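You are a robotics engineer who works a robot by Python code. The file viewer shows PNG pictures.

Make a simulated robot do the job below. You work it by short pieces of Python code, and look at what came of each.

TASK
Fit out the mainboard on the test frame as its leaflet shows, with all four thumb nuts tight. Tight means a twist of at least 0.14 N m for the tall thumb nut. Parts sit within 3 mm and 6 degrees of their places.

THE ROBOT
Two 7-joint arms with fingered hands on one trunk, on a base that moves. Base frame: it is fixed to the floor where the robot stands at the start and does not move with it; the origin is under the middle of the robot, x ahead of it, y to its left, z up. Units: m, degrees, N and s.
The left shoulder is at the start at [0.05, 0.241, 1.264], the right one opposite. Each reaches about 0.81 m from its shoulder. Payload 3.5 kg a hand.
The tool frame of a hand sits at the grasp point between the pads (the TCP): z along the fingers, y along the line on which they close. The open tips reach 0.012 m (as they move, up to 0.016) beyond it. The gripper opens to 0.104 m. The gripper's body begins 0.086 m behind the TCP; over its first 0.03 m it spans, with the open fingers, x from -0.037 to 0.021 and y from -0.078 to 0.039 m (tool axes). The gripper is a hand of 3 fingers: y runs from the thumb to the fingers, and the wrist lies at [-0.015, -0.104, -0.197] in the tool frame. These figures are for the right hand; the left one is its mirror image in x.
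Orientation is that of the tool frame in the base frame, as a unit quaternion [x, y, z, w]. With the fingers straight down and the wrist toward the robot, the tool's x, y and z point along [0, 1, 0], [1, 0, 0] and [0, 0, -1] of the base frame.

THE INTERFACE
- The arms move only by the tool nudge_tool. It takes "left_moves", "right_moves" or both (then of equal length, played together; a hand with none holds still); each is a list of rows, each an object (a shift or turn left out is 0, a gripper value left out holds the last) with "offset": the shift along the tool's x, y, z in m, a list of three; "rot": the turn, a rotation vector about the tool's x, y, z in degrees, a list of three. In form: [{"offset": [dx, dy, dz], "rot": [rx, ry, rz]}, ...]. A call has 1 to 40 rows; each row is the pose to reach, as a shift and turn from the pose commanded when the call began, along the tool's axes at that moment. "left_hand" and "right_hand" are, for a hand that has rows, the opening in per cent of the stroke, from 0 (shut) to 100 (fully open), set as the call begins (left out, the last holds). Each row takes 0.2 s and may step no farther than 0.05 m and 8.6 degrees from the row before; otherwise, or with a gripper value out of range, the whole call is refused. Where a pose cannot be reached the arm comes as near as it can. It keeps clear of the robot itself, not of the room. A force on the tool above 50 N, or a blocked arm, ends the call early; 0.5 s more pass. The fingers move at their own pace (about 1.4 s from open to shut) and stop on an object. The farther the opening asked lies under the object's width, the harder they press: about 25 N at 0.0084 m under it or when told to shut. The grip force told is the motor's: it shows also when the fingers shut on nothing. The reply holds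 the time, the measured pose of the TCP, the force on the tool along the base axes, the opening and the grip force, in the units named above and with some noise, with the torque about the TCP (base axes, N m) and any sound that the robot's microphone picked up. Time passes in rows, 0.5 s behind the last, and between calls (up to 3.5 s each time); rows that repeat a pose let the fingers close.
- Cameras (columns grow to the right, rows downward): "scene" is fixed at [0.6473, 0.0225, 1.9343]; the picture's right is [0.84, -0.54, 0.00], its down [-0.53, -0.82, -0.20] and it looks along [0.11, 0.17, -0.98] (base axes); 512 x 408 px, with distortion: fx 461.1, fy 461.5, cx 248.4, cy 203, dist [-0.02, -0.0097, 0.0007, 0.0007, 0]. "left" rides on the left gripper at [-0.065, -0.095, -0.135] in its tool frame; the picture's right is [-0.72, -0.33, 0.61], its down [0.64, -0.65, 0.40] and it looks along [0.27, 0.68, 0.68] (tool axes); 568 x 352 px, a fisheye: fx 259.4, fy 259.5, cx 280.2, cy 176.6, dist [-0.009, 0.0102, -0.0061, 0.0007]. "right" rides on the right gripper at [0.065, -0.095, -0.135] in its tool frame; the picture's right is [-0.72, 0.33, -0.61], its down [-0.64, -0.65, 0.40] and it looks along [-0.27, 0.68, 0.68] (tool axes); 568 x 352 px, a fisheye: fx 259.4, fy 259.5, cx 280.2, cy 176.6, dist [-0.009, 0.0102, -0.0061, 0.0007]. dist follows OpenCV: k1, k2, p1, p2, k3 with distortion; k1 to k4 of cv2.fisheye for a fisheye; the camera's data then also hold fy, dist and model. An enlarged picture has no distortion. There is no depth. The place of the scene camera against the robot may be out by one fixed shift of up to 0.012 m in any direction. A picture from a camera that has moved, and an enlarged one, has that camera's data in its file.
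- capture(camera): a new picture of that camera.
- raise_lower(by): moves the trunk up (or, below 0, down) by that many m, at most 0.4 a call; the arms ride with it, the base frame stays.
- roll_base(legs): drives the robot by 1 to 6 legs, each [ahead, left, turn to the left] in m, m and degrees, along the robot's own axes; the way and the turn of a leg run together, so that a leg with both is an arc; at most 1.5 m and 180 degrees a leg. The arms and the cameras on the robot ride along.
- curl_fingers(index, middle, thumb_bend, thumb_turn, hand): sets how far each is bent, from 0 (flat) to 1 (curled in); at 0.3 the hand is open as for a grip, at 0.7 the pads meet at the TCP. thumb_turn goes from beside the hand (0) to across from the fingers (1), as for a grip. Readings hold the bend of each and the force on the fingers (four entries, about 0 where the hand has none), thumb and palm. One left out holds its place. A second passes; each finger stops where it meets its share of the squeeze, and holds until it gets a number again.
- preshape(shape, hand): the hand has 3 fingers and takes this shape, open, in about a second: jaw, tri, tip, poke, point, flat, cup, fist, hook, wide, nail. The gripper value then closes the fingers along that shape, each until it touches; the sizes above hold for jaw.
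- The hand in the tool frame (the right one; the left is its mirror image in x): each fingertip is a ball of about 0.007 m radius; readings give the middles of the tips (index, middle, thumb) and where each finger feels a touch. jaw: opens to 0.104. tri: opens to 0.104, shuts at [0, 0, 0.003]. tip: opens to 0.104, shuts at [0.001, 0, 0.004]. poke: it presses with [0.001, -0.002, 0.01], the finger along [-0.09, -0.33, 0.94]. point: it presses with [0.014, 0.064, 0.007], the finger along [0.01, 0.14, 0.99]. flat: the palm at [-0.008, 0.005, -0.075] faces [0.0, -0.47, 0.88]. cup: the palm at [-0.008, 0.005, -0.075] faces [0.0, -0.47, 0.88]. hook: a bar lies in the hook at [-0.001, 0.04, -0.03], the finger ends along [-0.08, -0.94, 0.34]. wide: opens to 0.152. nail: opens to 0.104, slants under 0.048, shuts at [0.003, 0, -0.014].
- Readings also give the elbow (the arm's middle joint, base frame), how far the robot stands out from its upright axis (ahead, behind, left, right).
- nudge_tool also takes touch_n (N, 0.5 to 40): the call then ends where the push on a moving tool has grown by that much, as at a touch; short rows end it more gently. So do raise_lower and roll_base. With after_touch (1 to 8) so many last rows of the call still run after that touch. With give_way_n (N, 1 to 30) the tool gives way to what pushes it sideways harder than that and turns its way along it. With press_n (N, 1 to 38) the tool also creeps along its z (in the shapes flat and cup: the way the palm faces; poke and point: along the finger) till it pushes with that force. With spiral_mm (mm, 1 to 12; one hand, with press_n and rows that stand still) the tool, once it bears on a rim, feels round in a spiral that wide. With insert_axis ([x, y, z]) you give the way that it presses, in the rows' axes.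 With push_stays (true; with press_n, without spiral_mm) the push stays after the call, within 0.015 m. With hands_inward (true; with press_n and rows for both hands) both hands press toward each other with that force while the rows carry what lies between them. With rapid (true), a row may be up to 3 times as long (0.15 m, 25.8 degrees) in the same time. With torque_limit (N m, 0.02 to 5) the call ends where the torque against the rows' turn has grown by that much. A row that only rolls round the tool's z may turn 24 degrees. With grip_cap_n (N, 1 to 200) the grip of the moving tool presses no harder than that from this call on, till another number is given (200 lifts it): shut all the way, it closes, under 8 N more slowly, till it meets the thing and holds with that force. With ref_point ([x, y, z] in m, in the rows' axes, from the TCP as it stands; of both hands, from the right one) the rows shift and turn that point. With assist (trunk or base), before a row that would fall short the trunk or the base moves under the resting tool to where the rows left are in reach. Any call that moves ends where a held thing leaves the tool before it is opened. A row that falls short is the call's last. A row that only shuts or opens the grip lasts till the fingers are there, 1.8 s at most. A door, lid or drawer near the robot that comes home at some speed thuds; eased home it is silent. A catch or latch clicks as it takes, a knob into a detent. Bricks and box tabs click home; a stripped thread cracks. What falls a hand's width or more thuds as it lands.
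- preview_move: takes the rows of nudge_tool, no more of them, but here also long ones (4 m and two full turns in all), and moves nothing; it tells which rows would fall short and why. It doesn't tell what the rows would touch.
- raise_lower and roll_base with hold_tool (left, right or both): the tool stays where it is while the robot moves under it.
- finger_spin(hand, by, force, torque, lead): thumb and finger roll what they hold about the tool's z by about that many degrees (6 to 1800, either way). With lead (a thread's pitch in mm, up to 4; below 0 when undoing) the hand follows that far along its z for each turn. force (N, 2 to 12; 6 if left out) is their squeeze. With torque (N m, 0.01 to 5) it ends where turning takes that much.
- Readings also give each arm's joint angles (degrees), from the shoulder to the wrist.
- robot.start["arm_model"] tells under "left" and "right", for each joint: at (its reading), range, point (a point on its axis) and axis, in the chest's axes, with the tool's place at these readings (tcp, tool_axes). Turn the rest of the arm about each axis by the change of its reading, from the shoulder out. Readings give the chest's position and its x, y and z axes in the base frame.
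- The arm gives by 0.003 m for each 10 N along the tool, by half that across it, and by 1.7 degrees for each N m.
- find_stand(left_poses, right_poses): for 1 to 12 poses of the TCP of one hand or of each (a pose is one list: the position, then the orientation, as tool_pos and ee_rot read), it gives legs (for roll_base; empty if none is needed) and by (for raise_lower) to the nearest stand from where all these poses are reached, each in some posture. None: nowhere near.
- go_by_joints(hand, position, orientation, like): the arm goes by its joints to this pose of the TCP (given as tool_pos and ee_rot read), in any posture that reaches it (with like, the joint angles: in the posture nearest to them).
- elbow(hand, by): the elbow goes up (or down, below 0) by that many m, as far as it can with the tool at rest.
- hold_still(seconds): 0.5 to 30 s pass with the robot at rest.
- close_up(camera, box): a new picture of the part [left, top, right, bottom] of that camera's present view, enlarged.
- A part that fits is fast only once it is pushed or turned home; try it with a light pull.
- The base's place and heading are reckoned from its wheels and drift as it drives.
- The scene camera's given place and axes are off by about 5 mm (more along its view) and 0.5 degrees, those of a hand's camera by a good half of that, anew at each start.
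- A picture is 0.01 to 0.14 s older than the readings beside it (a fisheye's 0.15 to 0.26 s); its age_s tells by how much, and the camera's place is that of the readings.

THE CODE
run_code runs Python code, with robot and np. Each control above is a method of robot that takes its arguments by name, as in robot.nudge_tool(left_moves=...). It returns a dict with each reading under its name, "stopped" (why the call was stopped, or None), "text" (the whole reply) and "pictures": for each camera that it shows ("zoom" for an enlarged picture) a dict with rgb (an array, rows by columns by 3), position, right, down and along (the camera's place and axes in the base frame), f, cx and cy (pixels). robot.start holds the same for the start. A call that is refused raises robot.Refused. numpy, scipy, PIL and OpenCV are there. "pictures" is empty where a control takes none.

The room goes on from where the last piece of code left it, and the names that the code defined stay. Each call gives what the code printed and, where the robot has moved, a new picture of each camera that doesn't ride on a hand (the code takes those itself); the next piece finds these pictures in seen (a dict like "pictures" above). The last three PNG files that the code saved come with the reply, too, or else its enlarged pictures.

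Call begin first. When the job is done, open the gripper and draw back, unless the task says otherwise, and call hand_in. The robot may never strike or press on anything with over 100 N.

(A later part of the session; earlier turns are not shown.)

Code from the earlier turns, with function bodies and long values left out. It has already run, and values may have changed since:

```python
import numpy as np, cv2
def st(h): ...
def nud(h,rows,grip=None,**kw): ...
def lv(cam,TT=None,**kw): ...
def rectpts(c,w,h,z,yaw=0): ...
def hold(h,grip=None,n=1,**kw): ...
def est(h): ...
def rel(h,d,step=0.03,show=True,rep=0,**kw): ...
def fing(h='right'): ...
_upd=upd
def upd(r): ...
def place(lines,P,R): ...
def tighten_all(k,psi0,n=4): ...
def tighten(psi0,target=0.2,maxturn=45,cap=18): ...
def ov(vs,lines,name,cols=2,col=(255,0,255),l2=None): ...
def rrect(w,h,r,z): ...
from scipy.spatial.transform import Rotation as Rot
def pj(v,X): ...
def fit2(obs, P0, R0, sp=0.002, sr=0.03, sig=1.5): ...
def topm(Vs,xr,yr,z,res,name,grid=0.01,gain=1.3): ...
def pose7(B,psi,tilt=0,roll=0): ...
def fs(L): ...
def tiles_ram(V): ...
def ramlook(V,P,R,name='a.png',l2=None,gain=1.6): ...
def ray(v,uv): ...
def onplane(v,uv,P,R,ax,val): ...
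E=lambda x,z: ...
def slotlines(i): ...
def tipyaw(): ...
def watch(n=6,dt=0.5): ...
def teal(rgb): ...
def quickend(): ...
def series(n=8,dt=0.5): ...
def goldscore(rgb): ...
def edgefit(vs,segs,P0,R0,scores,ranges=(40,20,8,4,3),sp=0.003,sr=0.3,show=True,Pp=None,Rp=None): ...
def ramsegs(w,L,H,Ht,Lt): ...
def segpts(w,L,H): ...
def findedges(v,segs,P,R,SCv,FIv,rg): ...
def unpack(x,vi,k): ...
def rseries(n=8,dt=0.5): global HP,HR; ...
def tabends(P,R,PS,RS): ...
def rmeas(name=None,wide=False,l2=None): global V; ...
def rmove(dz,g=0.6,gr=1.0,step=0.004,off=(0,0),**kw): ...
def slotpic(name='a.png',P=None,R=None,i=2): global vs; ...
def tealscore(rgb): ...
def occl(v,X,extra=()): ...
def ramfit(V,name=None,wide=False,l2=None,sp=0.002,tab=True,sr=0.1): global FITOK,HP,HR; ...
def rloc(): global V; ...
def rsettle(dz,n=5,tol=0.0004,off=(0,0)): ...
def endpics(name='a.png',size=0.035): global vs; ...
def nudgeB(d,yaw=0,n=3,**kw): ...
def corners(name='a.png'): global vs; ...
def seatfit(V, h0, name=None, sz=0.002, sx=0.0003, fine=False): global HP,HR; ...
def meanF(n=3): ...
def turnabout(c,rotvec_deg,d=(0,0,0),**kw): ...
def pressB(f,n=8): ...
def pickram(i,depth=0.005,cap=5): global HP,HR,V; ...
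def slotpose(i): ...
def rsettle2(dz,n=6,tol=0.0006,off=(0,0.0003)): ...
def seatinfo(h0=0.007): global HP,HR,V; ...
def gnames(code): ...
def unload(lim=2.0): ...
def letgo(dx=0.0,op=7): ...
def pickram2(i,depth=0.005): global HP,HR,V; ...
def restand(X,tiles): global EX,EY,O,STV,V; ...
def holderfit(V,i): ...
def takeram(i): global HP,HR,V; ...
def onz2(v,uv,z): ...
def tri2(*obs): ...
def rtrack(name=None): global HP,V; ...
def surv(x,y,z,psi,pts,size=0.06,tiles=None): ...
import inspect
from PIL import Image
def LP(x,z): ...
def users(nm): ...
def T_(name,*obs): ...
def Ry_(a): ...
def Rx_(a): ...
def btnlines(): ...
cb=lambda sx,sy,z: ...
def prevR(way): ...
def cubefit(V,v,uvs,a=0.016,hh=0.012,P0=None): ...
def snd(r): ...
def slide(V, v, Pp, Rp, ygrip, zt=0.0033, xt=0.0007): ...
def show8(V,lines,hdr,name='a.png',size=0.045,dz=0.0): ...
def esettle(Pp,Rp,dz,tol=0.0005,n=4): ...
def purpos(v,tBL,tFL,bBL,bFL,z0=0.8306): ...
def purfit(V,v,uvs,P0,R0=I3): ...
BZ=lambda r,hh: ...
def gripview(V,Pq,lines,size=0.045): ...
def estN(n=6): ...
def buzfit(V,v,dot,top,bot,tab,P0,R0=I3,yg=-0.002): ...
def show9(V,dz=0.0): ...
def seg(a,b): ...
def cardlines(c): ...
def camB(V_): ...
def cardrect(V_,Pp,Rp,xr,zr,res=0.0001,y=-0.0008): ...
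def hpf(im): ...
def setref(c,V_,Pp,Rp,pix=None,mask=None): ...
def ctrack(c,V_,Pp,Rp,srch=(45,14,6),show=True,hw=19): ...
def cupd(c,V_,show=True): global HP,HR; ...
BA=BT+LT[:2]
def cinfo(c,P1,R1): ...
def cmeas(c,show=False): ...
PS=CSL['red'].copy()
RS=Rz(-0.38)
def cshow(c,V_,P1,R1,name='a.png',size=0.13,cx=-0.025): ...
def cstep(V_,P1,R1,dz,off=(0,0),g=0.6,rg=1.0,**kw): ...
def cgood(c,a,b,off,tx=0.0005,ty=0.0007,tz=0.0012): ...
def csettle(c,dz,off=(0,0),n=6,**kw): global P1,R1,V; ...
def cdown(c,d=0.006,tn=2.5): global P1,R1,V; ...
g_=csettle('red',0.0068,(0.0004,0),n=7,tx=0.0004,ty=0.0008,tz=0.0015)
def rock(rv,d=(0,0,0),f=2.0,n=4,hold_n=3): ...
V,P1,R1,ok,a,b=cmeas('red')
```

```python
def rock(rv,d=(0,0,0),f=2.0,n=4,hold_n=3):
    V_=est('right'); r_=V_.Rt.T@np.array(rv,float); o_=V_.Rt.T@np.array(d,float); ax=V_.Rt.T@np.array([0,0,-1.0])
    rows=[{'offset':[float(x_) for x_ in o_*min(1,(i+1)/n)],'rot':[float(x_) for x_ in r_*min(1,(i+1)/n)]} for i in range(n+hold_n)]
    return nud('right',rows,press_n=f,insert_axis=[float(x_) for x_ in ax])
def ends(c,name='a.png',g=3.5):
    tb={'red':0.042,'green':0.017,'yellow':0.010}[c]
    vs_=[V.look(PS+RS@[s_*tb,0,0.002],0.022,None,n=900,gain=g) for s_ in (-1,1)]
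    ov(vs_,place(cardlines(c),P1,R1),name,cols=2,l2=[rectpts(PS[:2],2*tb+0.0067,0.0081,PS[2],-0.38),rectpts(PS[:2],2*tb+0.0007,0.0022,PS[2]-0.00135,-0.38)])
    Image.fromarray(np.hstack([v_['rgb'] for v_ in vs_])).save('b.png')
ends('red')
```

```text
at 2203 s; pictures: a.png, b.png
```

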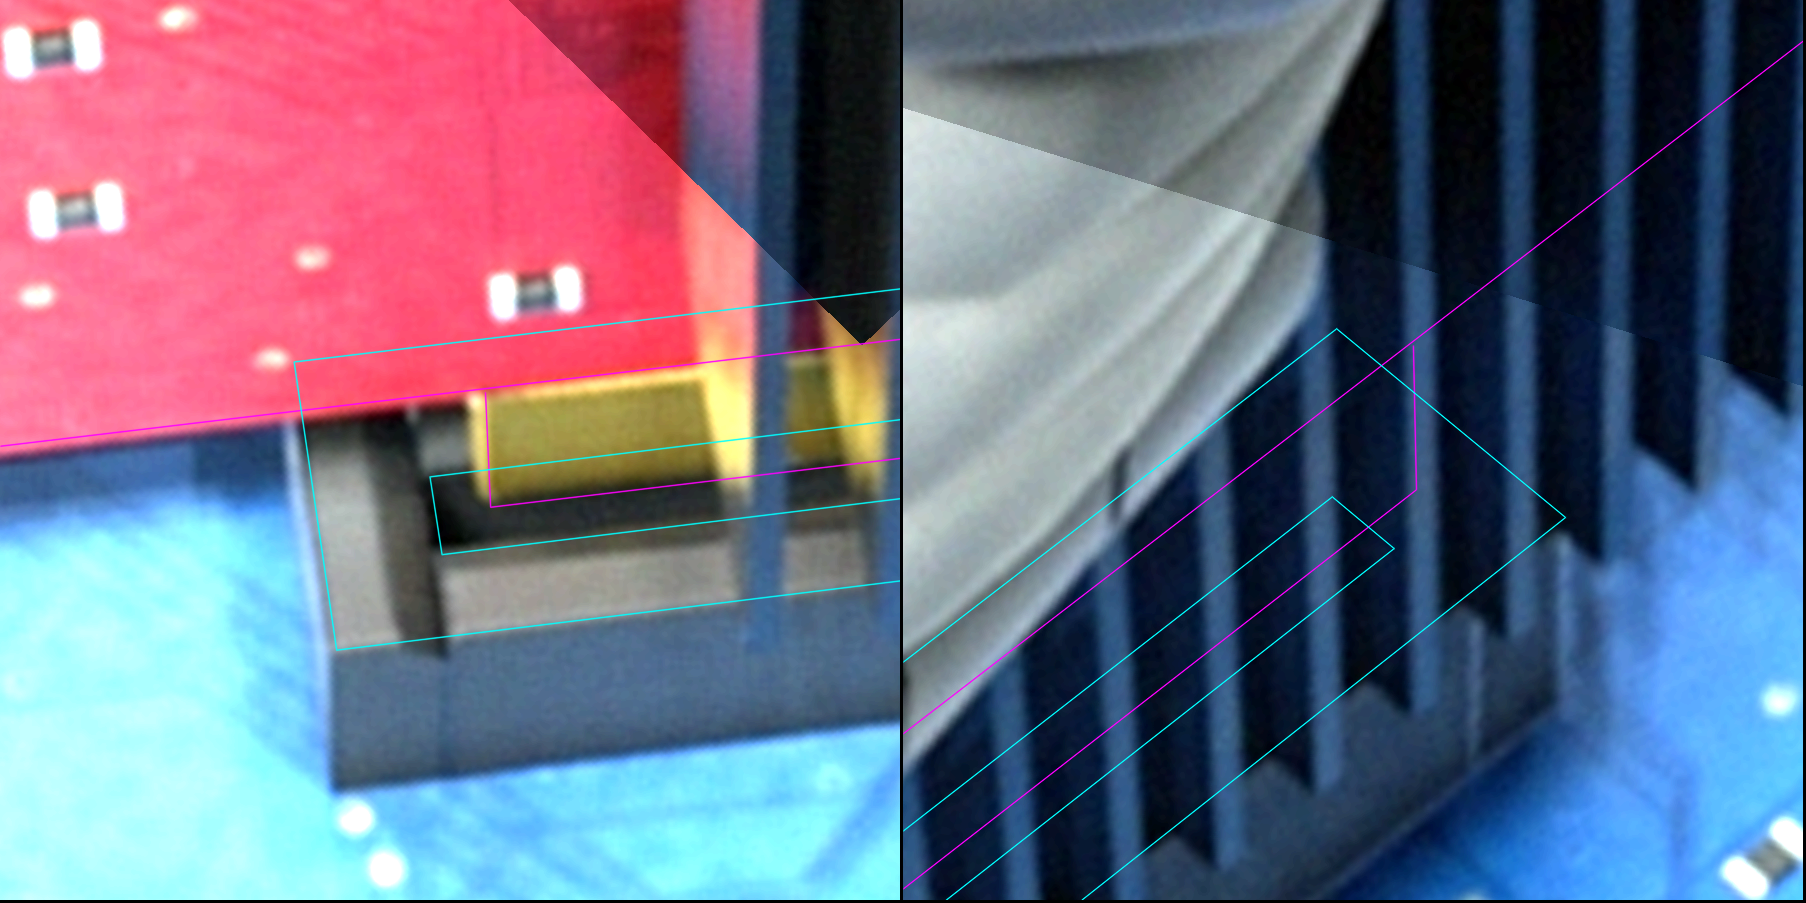

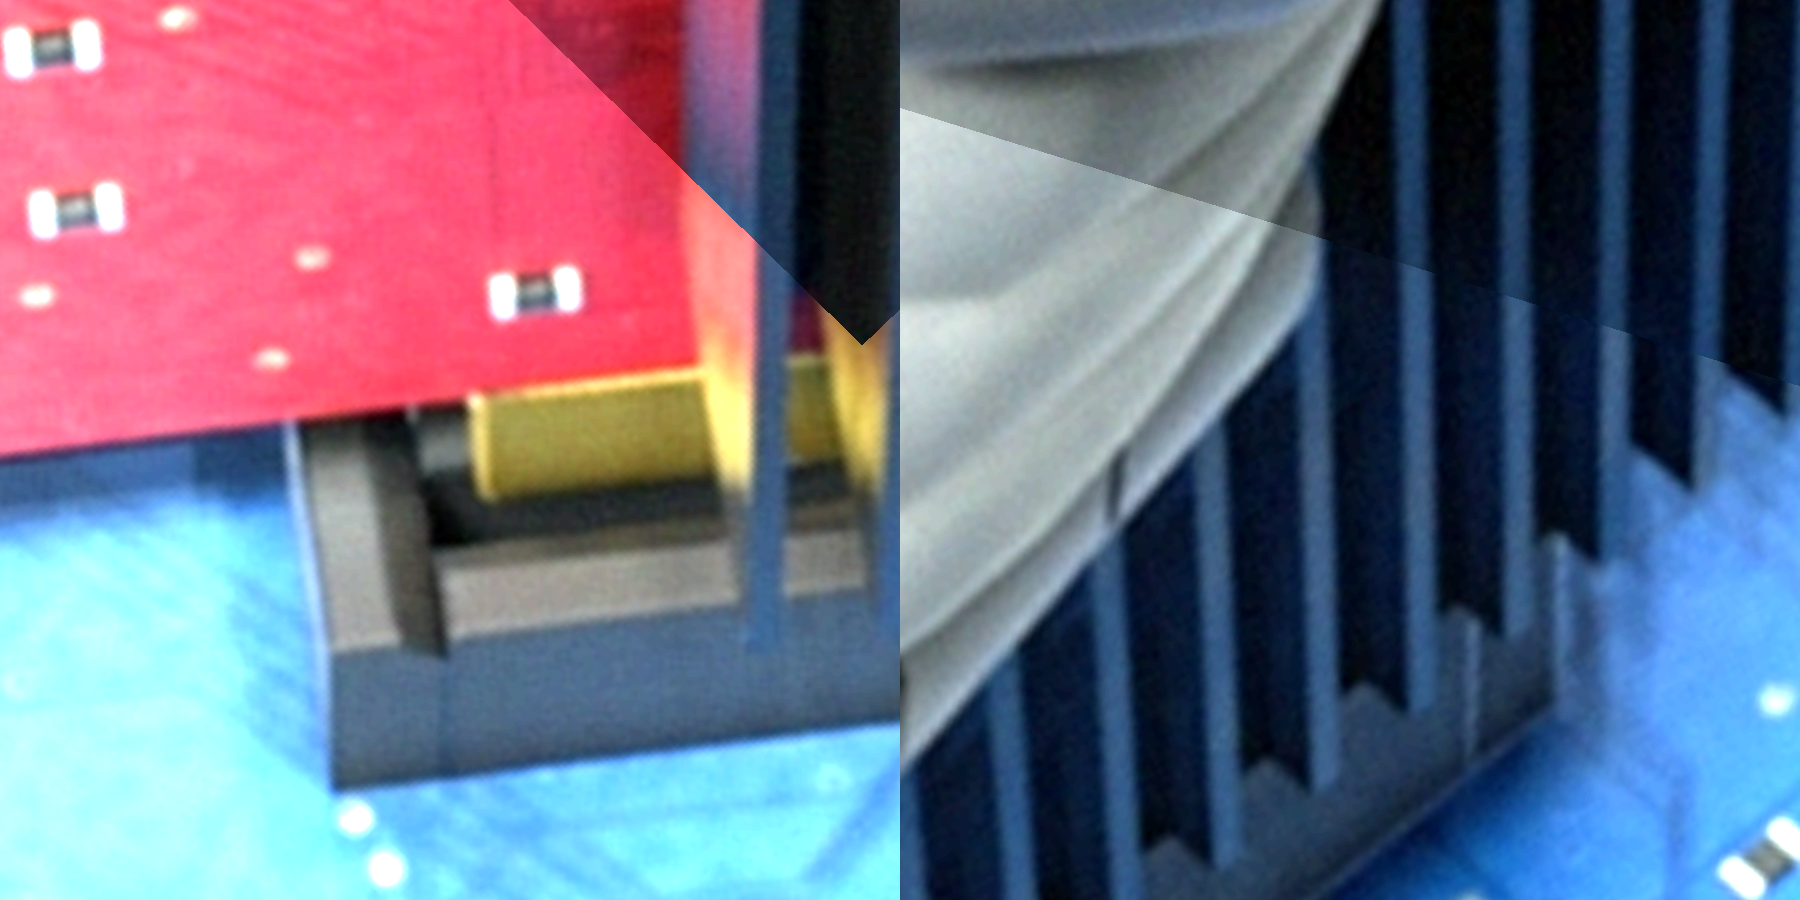

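```python
def ctry(c,off,ntry=5,tx=0.00045,ty=0.0007,nset=6,first_lift=True):
    global V,P1,R1
    for k in range(ntry):
        if k or first_lift:
            rel('right',(0,0,0.0035),step=0.0012,rep=1,show=False)
        V,P1,R1,ok,a,b=cmeas(c)
        for i in range(nset):
            if not ok: return False
            zmin=min(a[2],b[2])
            if cgood(c,a,b,off,tx=tx,ty=ty,tz=0.002) and zmin<0.003: break
            rv=np.degrees(Rot.from_matrix(RS@R1.T).as_rotvec())
            cstep(V,P1,R1,0.0072+abs(a[2]-b[2])*0.2,off,rg=0.7 if np.abs(rv).max()>0.7 else 0.0,rep=2)
            V,P1,R1,ok,a,b=cmeas(c)
        else:
            if not cgood(c,a,b,off,tx=tx*1.5,ty=ty*1.5,tz=0.002): print('no good hover'); return False
        print('down')
        rel('right',(0,0,-0.006),step=0.001,touch_n=2.5,show=False)
        pressB(2.5,4)
        V,P1,R1,ok,a,b=cmeas(c)
        if ok and max(a[2],b[2])<-0.0011: print('both ends in'); return True
    return False
_lv=lv
import io,contextlib
def cmeas(c,show=False):
    with contextlib.redirect_stdout(io.StringIO()) as so_:
        V_=lv('right',BA)
    if not V_.loc: print('  NO LOC')
    P1,R1,ok=cupd(c,V_,show=show)
    if not ok: print('  TRACK NOT OK')
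    a,b=cinfo(c,P1,R1)
    return V_,P1,R1,ok and V_.loc,a,b
print(ctry('red',(0.0003,0.0002),ntry=3))
st('right'); fing(); ends('red')
```

```text
tabL [-43.8    1.26   1.73] tabR [40.18 -0.47  0.72] rot [-1.36  0.71 -1.18]
  tabL [-40.06   0.1   -0.15] tabR [43.86 -2.3   2.54] rot [-2.98 -1.77 -1.69]
  tabL [-41.08  -1.46   1.65] tabR [42.91 -2.2   2.57] rot [-0.73 -0.62 -0.51]
  tabL [-41.62  -0.62   1.25] tabR [42.37 -0.37  1.9 ] rot [-0.45 -0.44  0.17]
  tabL [-41.51  -0.61   0.7 ] tabR [42.49 -0.41  1.39] rot [-0.48 -0.47  0.14]
  tabL [-41.33  -1.17   1.81] tabR [42.59  2.35  1.55] rot [-0.37  0.18  2.41]
  tabL [-41.3   -0.18   0.45] tabR [42.69  0.99  1.05] rot [ 0.65 -0.41  0.8 ]
down
  tabL [-41.59  -0.15  -1.26] tabR [42.39  1.03 -0.32] rot [ 1.73 -0.64  0.81]
  tabL [-41.63  -0.1   -1.75] tabR [42.32  0.97  1.18] rot [ 1.14 -2.    0.75]
  tabL [-41.03   0.55   2.86] tabR [42.96 -1.09  3.01] rot [-0.27 -0.09 -1.12]
  tabL [-40.96   0.25   1.23] tabR [43.03 -1.24  1.51] rot [-0.31 -0.18 -1.02]
  tabL [-43.03  -0.23   2.06] tabR [40.92  1.99  0.34] rot [1.29 1.18 1.5 ]
  tabL [-42.22   0.64   1.67] tabR [41.77  1.41  0.81] rot [0.27 0.59 0.52]
  tabL [-42.06   0.02   1.72] tabR [41.92  0.82  0.12] rot [0.93 1.09 0.54]
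down
  tabL [-41.65  -0.83  -0.17] tabR [42.31  1.64 -0.77] rot [0.71 0.41 1.68]
  tabL [-41.99  -0.53   1.89] tabR [41.99  0.95  0.9 ] rot [0.22 0.67 1.  ]
  tabL [-42.99   0.79   1.79] tabR [41.    1.52  1.26] rot [0.28 0.36 0.5 ]
  tabL [-41.35   0.69   1.82] tabR [42.64  1.43  1.5 ] rot [0.3  0.22 0.5 ]
  tabL [-41.97   0.03   1.17] tabR [42.03  0.73  0.98] rot [0.87 0.12 0.47]
down
  tabL [-41.89  -0.74  -0.84] tabR [42.08  1.53 -0.84] rot [0.96 0.01 1.54]
False
right B [ 81.8  70.5 901.9] psi 90.5 z [-0.072  0.019 -0.997] F [ 0.3 -0.7  1.5] T [0.   0.01 0.03] open 0.0083 grip 7.0 q [26, 66, -51, 126, 24, -59, 65] elb [ 319. -220. 1147.] stop None
jaw open 0.0083 grip 7.0 ff [4.7, 2.0, 0.0, 0.0, 6.7, 0.0] tips [[6.4, 10.9, 4.2], [-11.5, 11.6, 4.3], [-0.3, -12.0, 2.5]] touch [[0.0059, 0.0057, 0.0038], [-0.011, 0.0062, 0.0043], [0.0004, -0.0073, 0.0029]]
at 2224 s; pictures: scene, a.png, b.png
```

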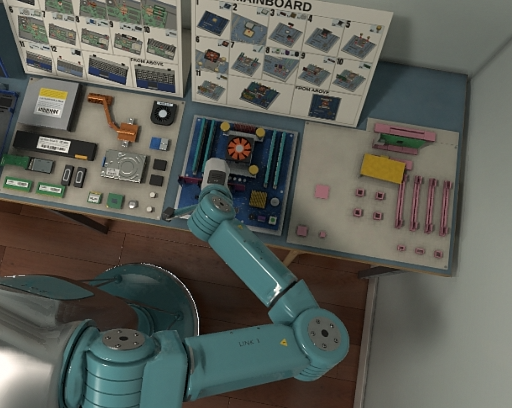

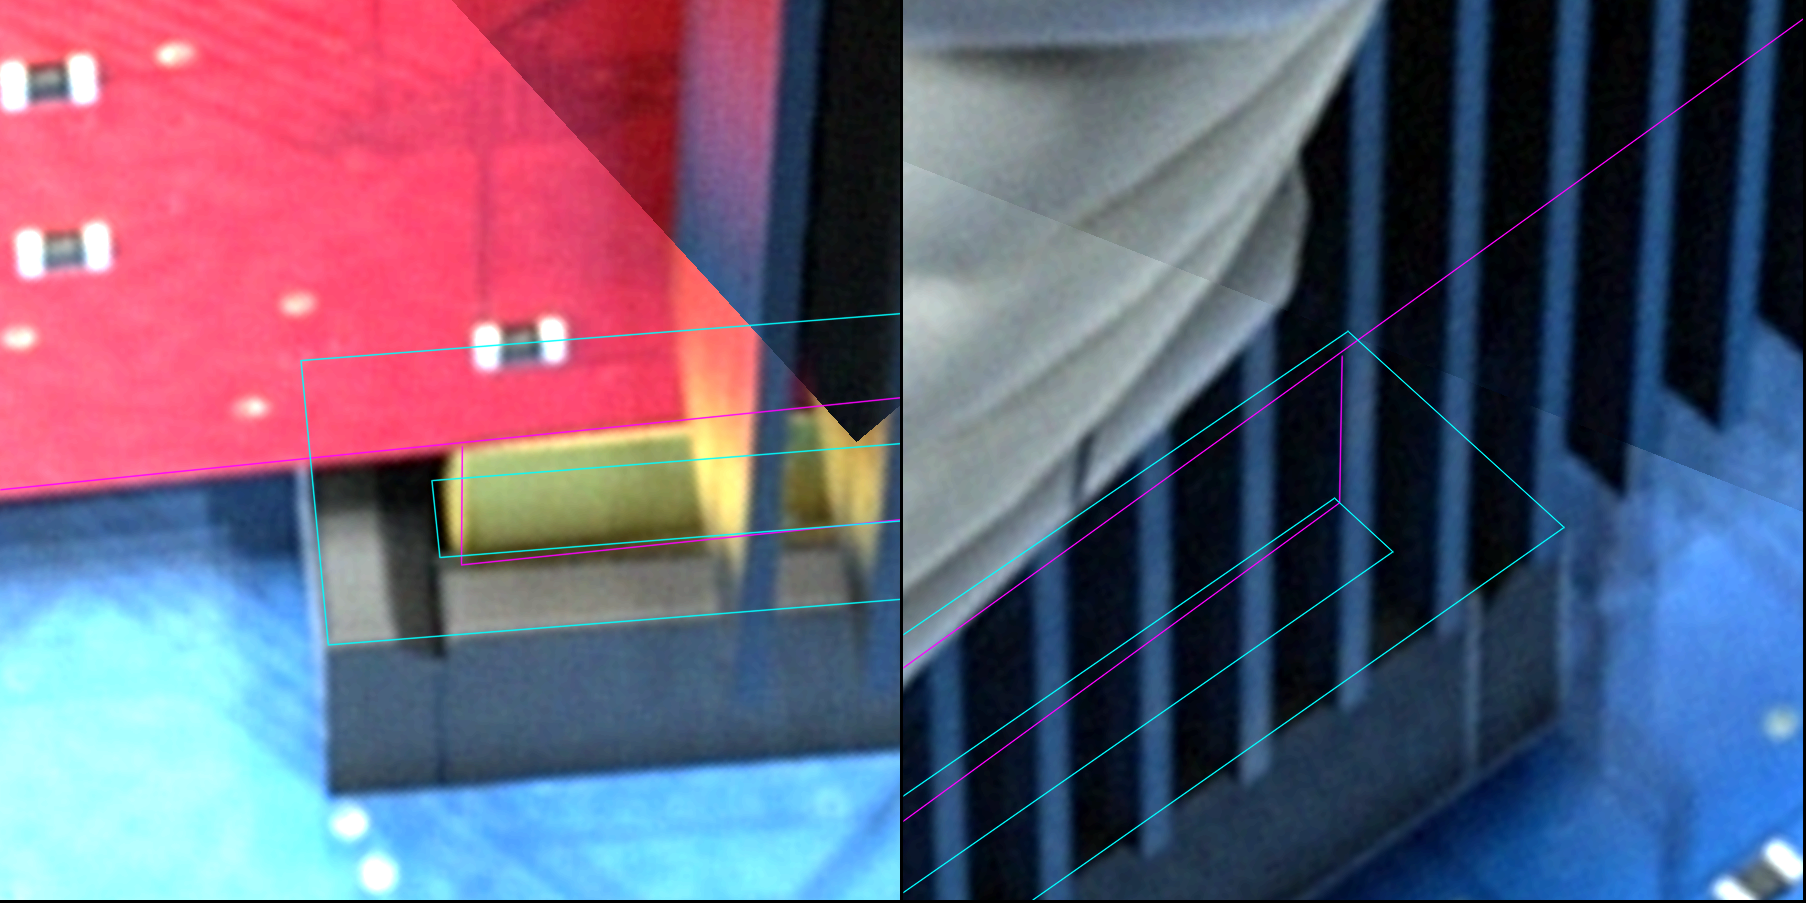

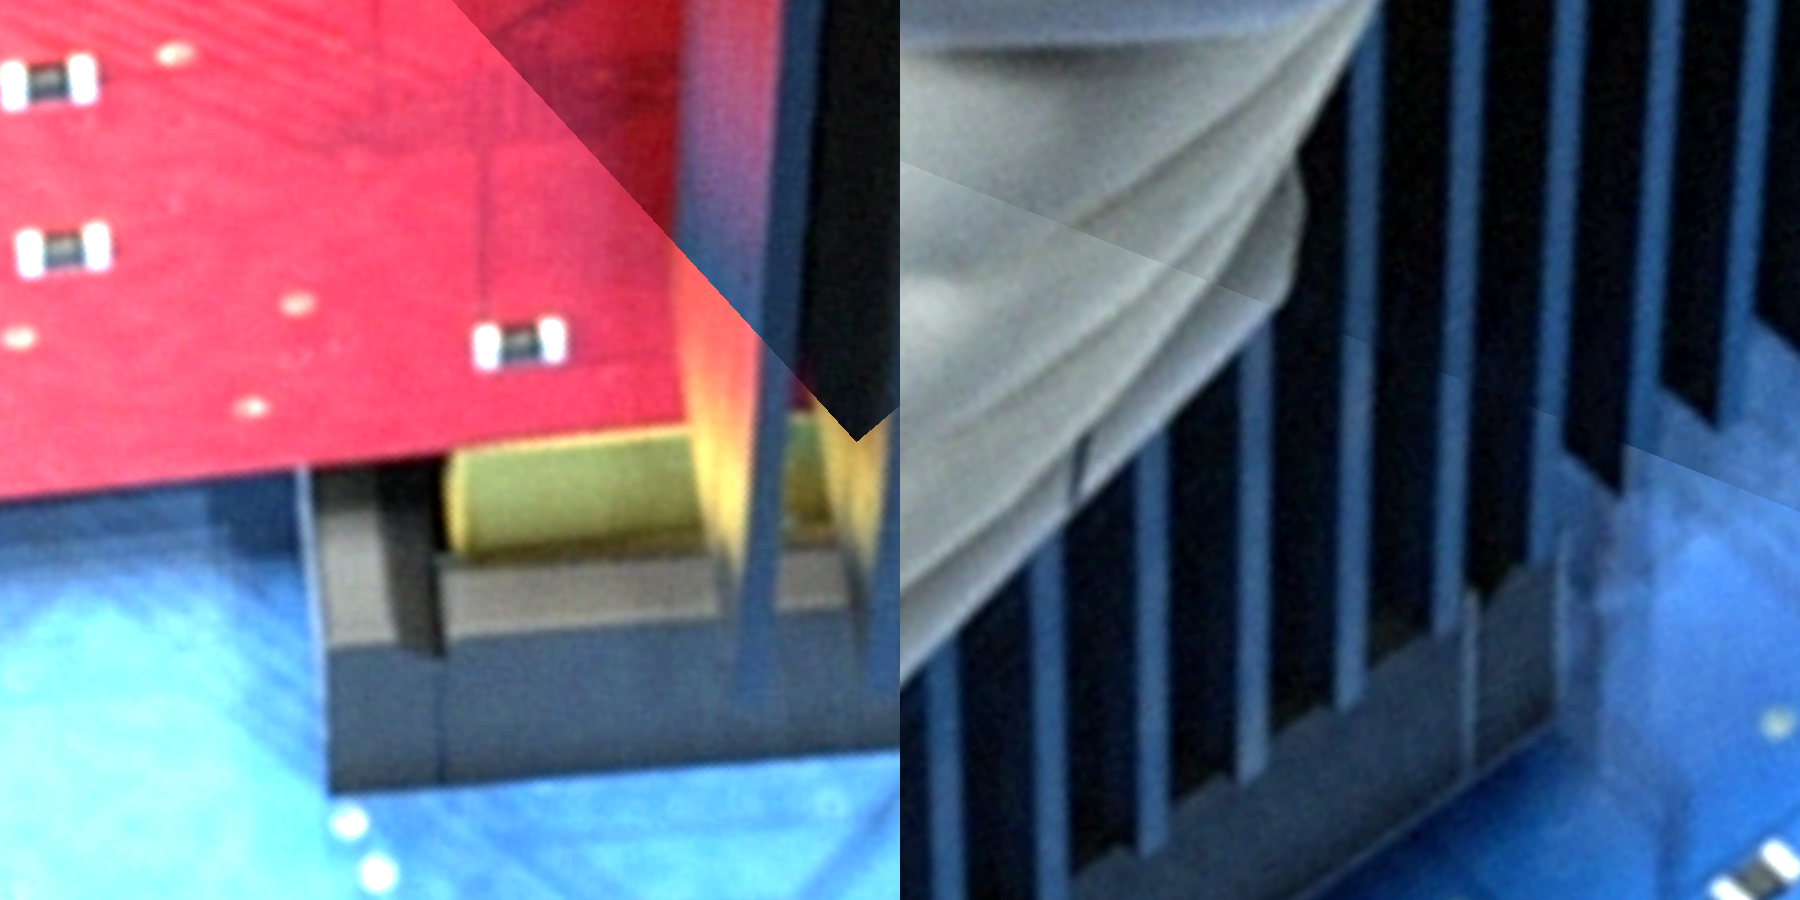

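```python
rock((0,0,-3.5),(0,0.0003,0),f=3.0)
V,P1,R1,ok,a,b=cmeas('red'); st('right'); fing()
```

```text
tabL [-41.83   0.96  -0.25] tabR [42.15 -0.18 -1.71] rot [ 1.19  0.98 -0.79]
right B [ 82.4  70.4 901.8] psi 86.9 z [-0.069  0.015 -0.997] F [-0.1 -0.1  1.6] T [ 0.01 -0.02 -0.03] open 0.0082 grip 6.8 q [26, 65, -51, 126, 22, -62, 68] elb [ 318. -223. 1141.] stop None
jaw open 0.0082 grip 6.8 ff [4.9, 2.0, 0.0, 0.0, 6.7, 0.0] tips [[6.5, 9.8, 4.1], [-10.7, 12.4, 4.0], [-0.3, -12.0, 2.5]] touch [[0.0057, 0.0059, 0.0043], [-0.0108, 0.0059, 0.0041], [0.0005, -0.0071, 0.0031]]
at 2226 s; pictures: scene, 6683_zoom.png, 6684_zoom.png, 6685_zoom.png
```

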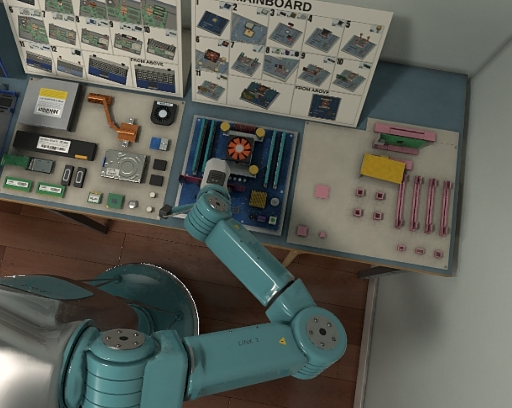

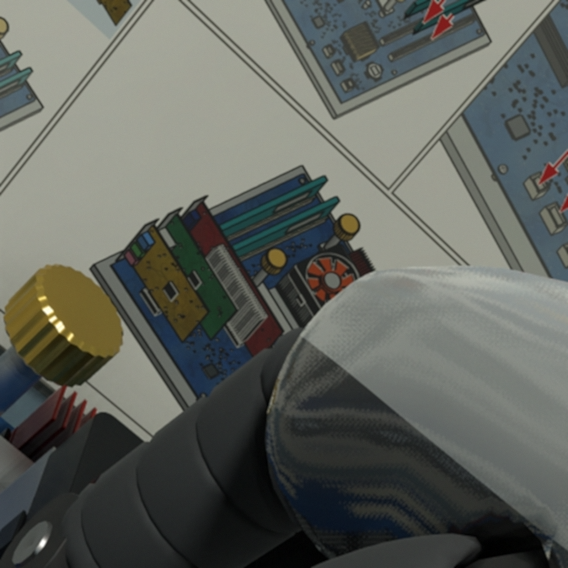

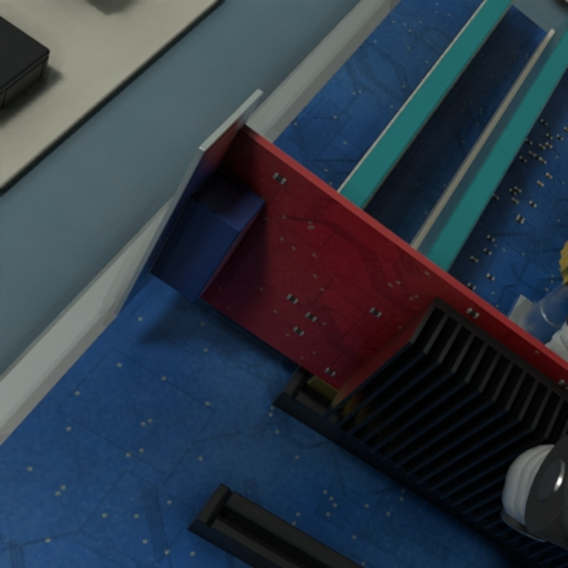

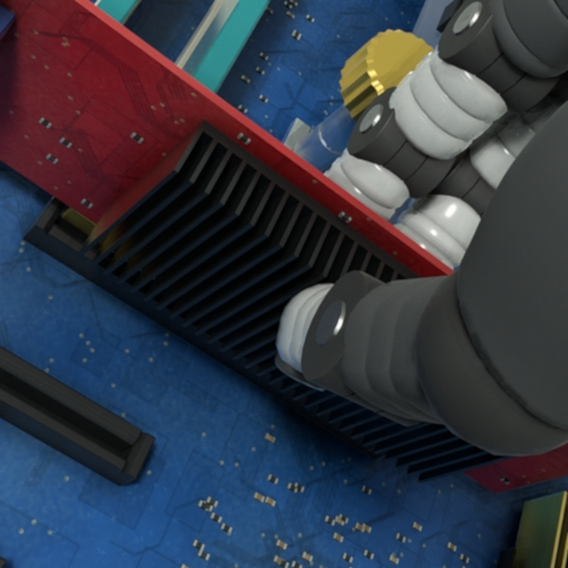

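```python
rock((0,-3.0,1.3),(0,0.0003,0),f=4.0,n=5)
V,P1,R1,ok,a,b=cmeas('red'); st('right'); fing()
ends('red')
```

```text
tabL [-41.87   1.22  -1.15] tabR [42.11 -0.55 -0.69] rot [ 2.08 -0.35 -1.2 ]
right B [ 80.7  70.1 902.6] psi 88.0 z [-0.021  0.022 -1.   ] F [-0.3 -0.7  1.8] T [0.01 0.02 0.  ] open 0.0069 grip 7.4 q [27, 63, -52, 126, 21, -65, 66] elb [ 310. -218. 1138.] stop None
jaw open 0.0069 grip 7.4 ff [4.8, 1.7, 0.0, 0.1, 6.9, 0.0] tips [[6.5, 9.8, 4.1], [-10.4, 10.9, 4.1], [-0.3, -12.0, 2.5]] touch [[0.0062, 0.0051, 0.0039], [-0.0109, 0.0043, 0.0044], [-0.0005, -0.0068, 0.003]]
at 2228 s; pictures: scene, a.png, b.png
```

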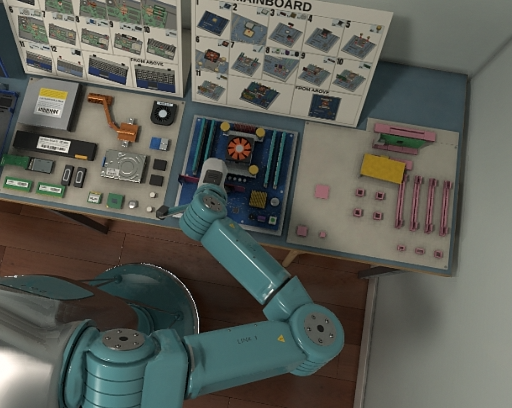

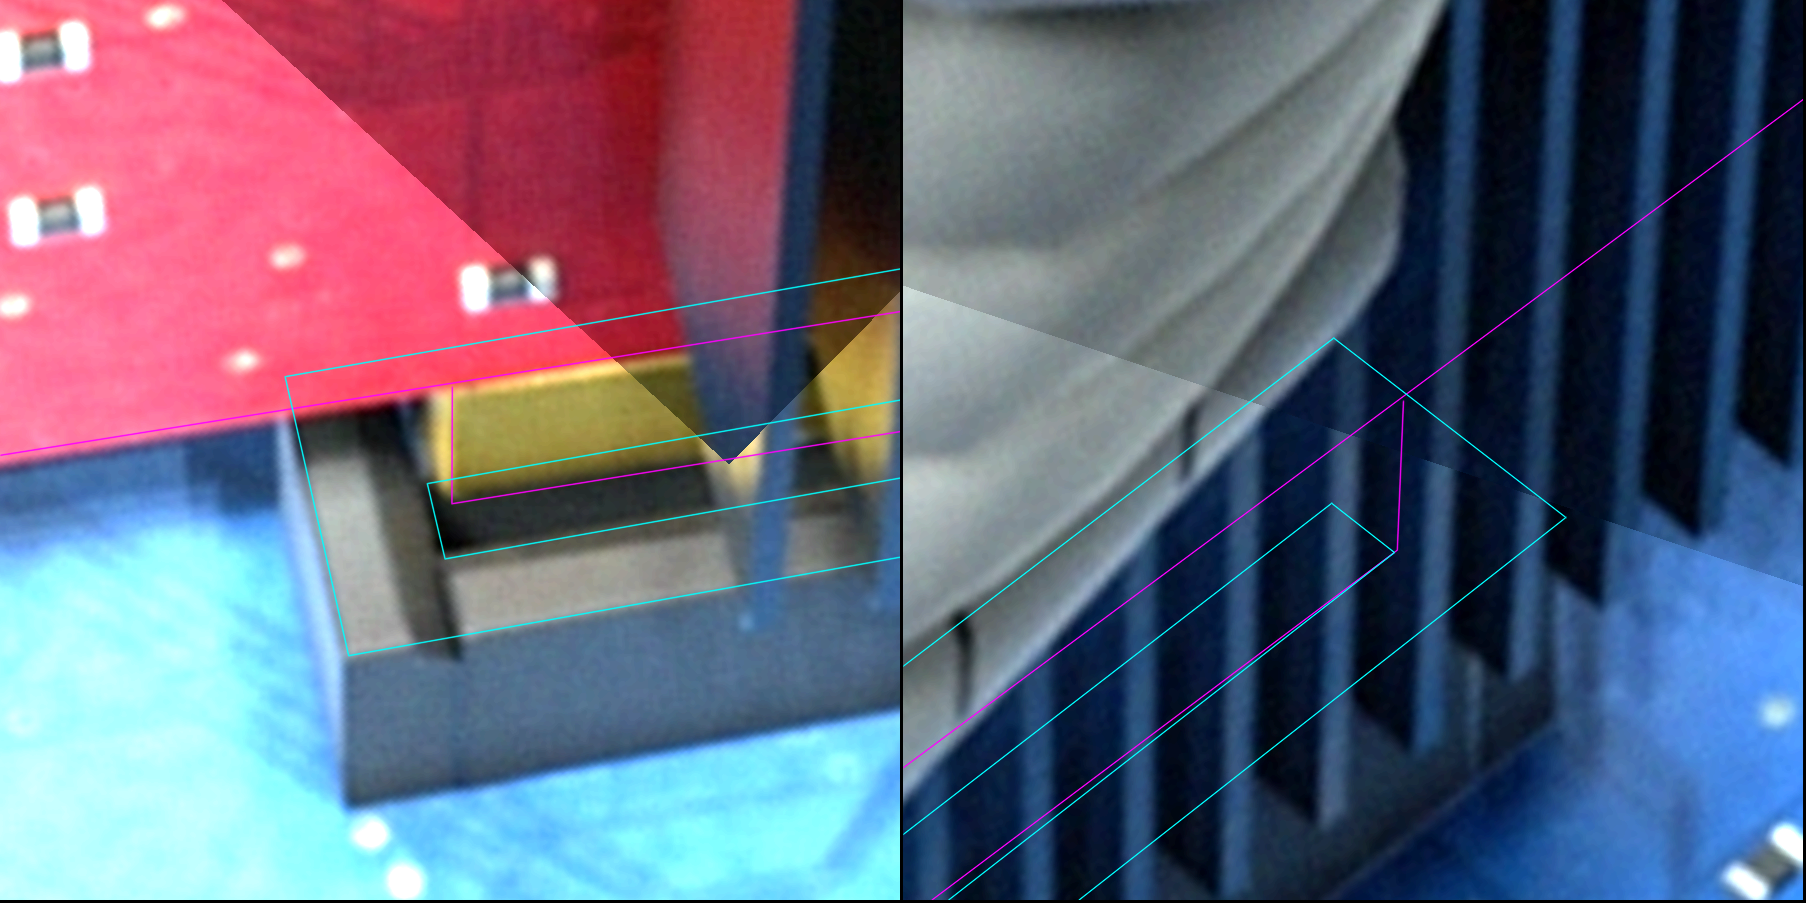

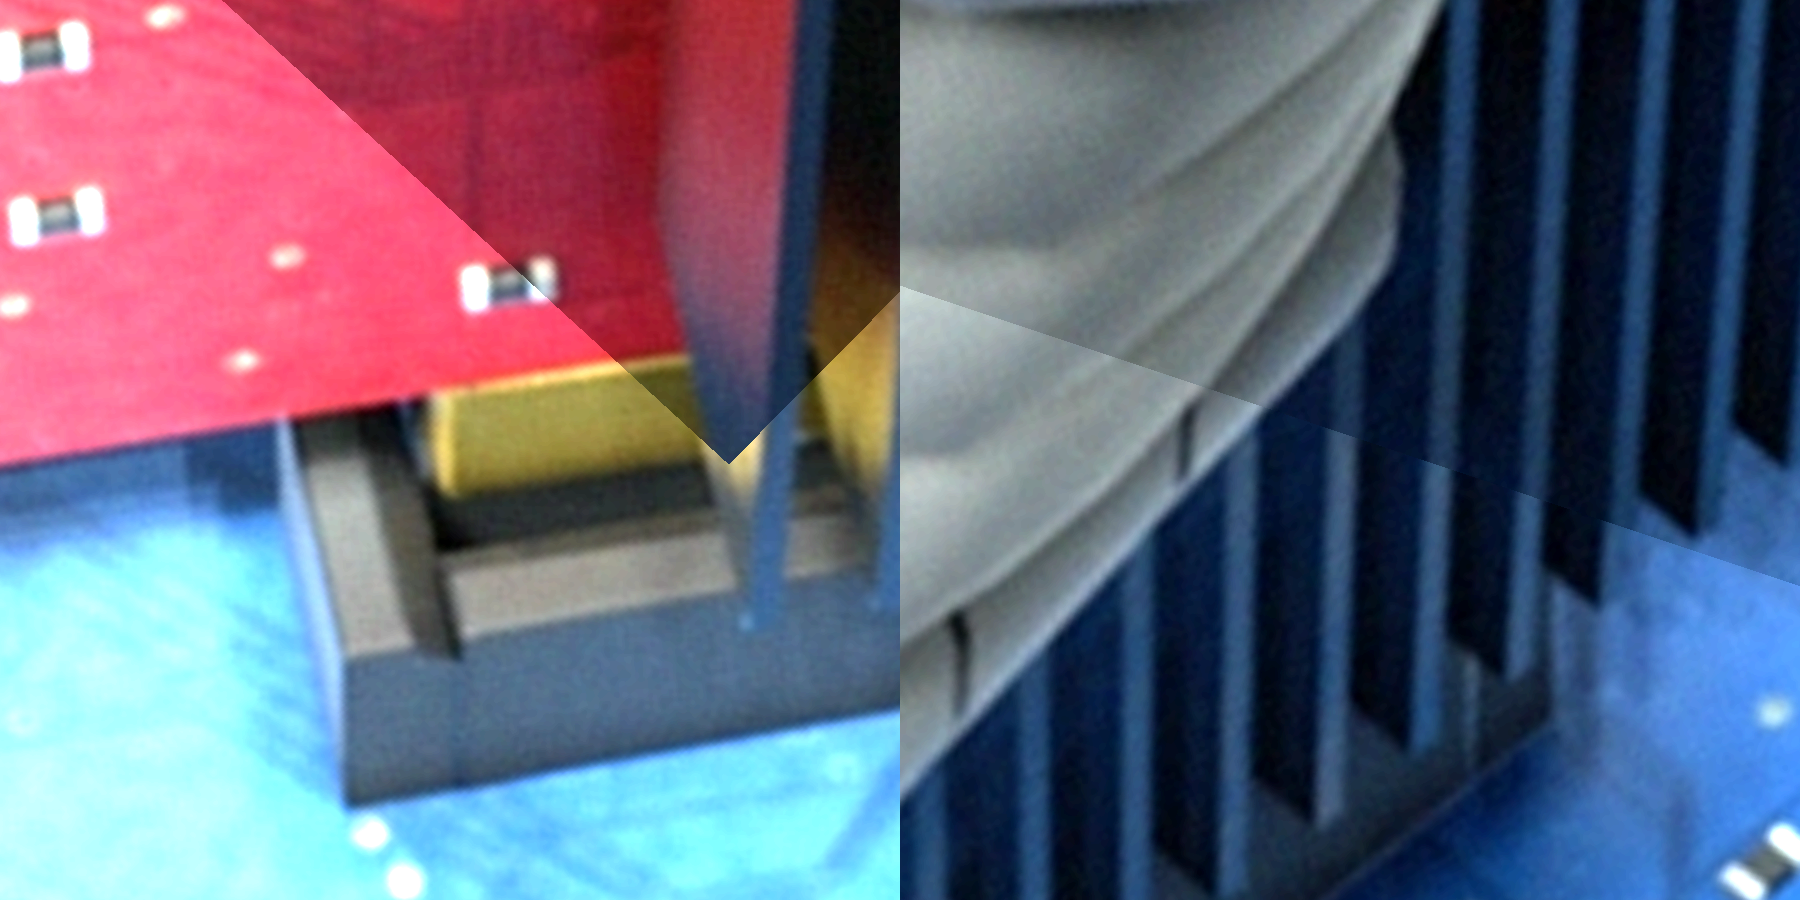

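```python
def rock(rv,d=(0,0,0),f=2.0,n=3,hold_n=3,**kw):
    V_=est('right'); r_=V_.Rt.T@np.array(rv,float); o_=V_.Rt.T@np.array(d,float); ax=V_.Rt.T@np.array([0,0,-1.0])
    rows=[{'offset':[float(x_) for x_ in o_*min(1,(i+1)/n)],'rot':[float(x_) for x_ in r_*min(1,(i+1)/n)]} for i in range(n+hold_n)]
    return nud('right',rows,press_n=f,insert_axis=[float(x_) for x_ in ax],**kw)
pressB(5,5)
hold('right',0,2,grip_cap_n=10)
V,P1,R1,ok,a,b=cmeas('red'); st('right')
for i in range(5):
    rv=np.degrees(Rot.from_matrix(R1@RS.T).as_rotvec())
    if not ok or max(a[2],b[2])<-0.0015 and abs(rv[2])<0.5: break
    rock((0,0,-np.sign(rv[2])*1.0),(0,np.clip(np.radians(rv[0])*0.045*0.5,-0.0007,0.0007),0),f=6.0)
    V,P1,R1,ok,a,b=cmeas('red'); st('right')
fing(); ends('red')
```

```text
tabL [-41.85   1.03  -1.11] tabR [42.14 -0.23 -1.38] rot [ 1.23  0.17 -0.87]
right B [ 83.4  70.8 902.5] psi 88.0 z [-0.021  0.022 -1.   ] F [-0.7 -0.5  1.5] T [-0.01  0.02  0.  ] open 0.0081 grip 10.1 q [27, 63, -52, 126, 21, -65, 66] elb [ 309. -215. 1137.] stop None
  tabL [-41.88   0.66  -1.25] tabR [42.11  0.1  -1.23] rot [ 0.03 -0.01 -0.38]
right B [ 82.1  71.9 901.3] psi 89.2 z [-0.022  0.019 -1.   ] F [-0.2 -1.3  3.9] T [-0.01 -0.01  0.01] open 0.0084 grip 10.2 q [27, 64, -52, 126, 22, -64, 65] elb [ 312. -217. 1135.] stop None
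  tabL [-41.88  -0.18  -1.27] tabR [42.11  1.11 -1.31] rot [0.71 0.03 0.88]
right B [ 82.1  71.2 901.2] psi 90.2 z [-0.016  0.024 -1.   ] F [-1.1 -1.   4.3] T [0.01 0.02 0.  ] open 0.0084 grip 10.2 q [27, 64, -52, 126, 21, -64, 64] elb [ 314. -216. 1137.] stop None
  tabL [-41.85   0.37  -1.32] tabR [42.15  0.42 -1.27] rot [ 0.55 -0.03  0.03]
right B [ 82.   71.5 901.2] psi 89.4 z [-0.015  0.018 -1.   ] F [ 0.  -0.6  4.3] T [0.01 0.01 0.01] open 0.0084 grip 10.4 q [27, 64, -52, 126, 21, -64, 65] elb [ 309. -215. 1139.] stop None
  tabL [-41.79   1.09  -1.28] tabR [42.2  -0.39 -1.38] rot [ 0.6   0.06 -1.01]
right B [ 82.   71.5 901.1] psi 88.2 z [-0.016  0.013 -1.   ] F [-0.7 -0.5  4.2] T [0.04 0.01 0.02] open 0.0084 grip 10.1 q [27, 63, -52, 126, 21, -66, 66] elb [ 309. -216. 1136.] stop None
  tabL [-41.82  -0.18  -1.27] tabR [42.17  0.95 -1.3 ] rot [0.19 0.02 0.77]
right B [ 81.9  71.9 901.1] psi 89.1 z [-0.02  0.02 -1.  ] F [-0.8 -1.2  5.6] T [-0.01  0.03 -0.03] open 0.0083 grip 10.0 q [27, 63, -52, 126, 21, -64, 65] elb [ 310. -215. 1136.] stop None
jaw open 0.0083 grip 10.0 ff [6.5, 3.4, 0.0, 0.0, 10.6, 0.1] tips [[6.5, 9.8, 4.1], [-10.4, 10.9, 4.1], [0.3, -14.0, 3.1]] touch [[0.0061, 0.0046, 0.0043], [-0.0109, 0.0056, 0.0036], [-0.0004, -0.0067, 0.0029]]
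at 2237 s; pictures: scene, a.png, b.png
```

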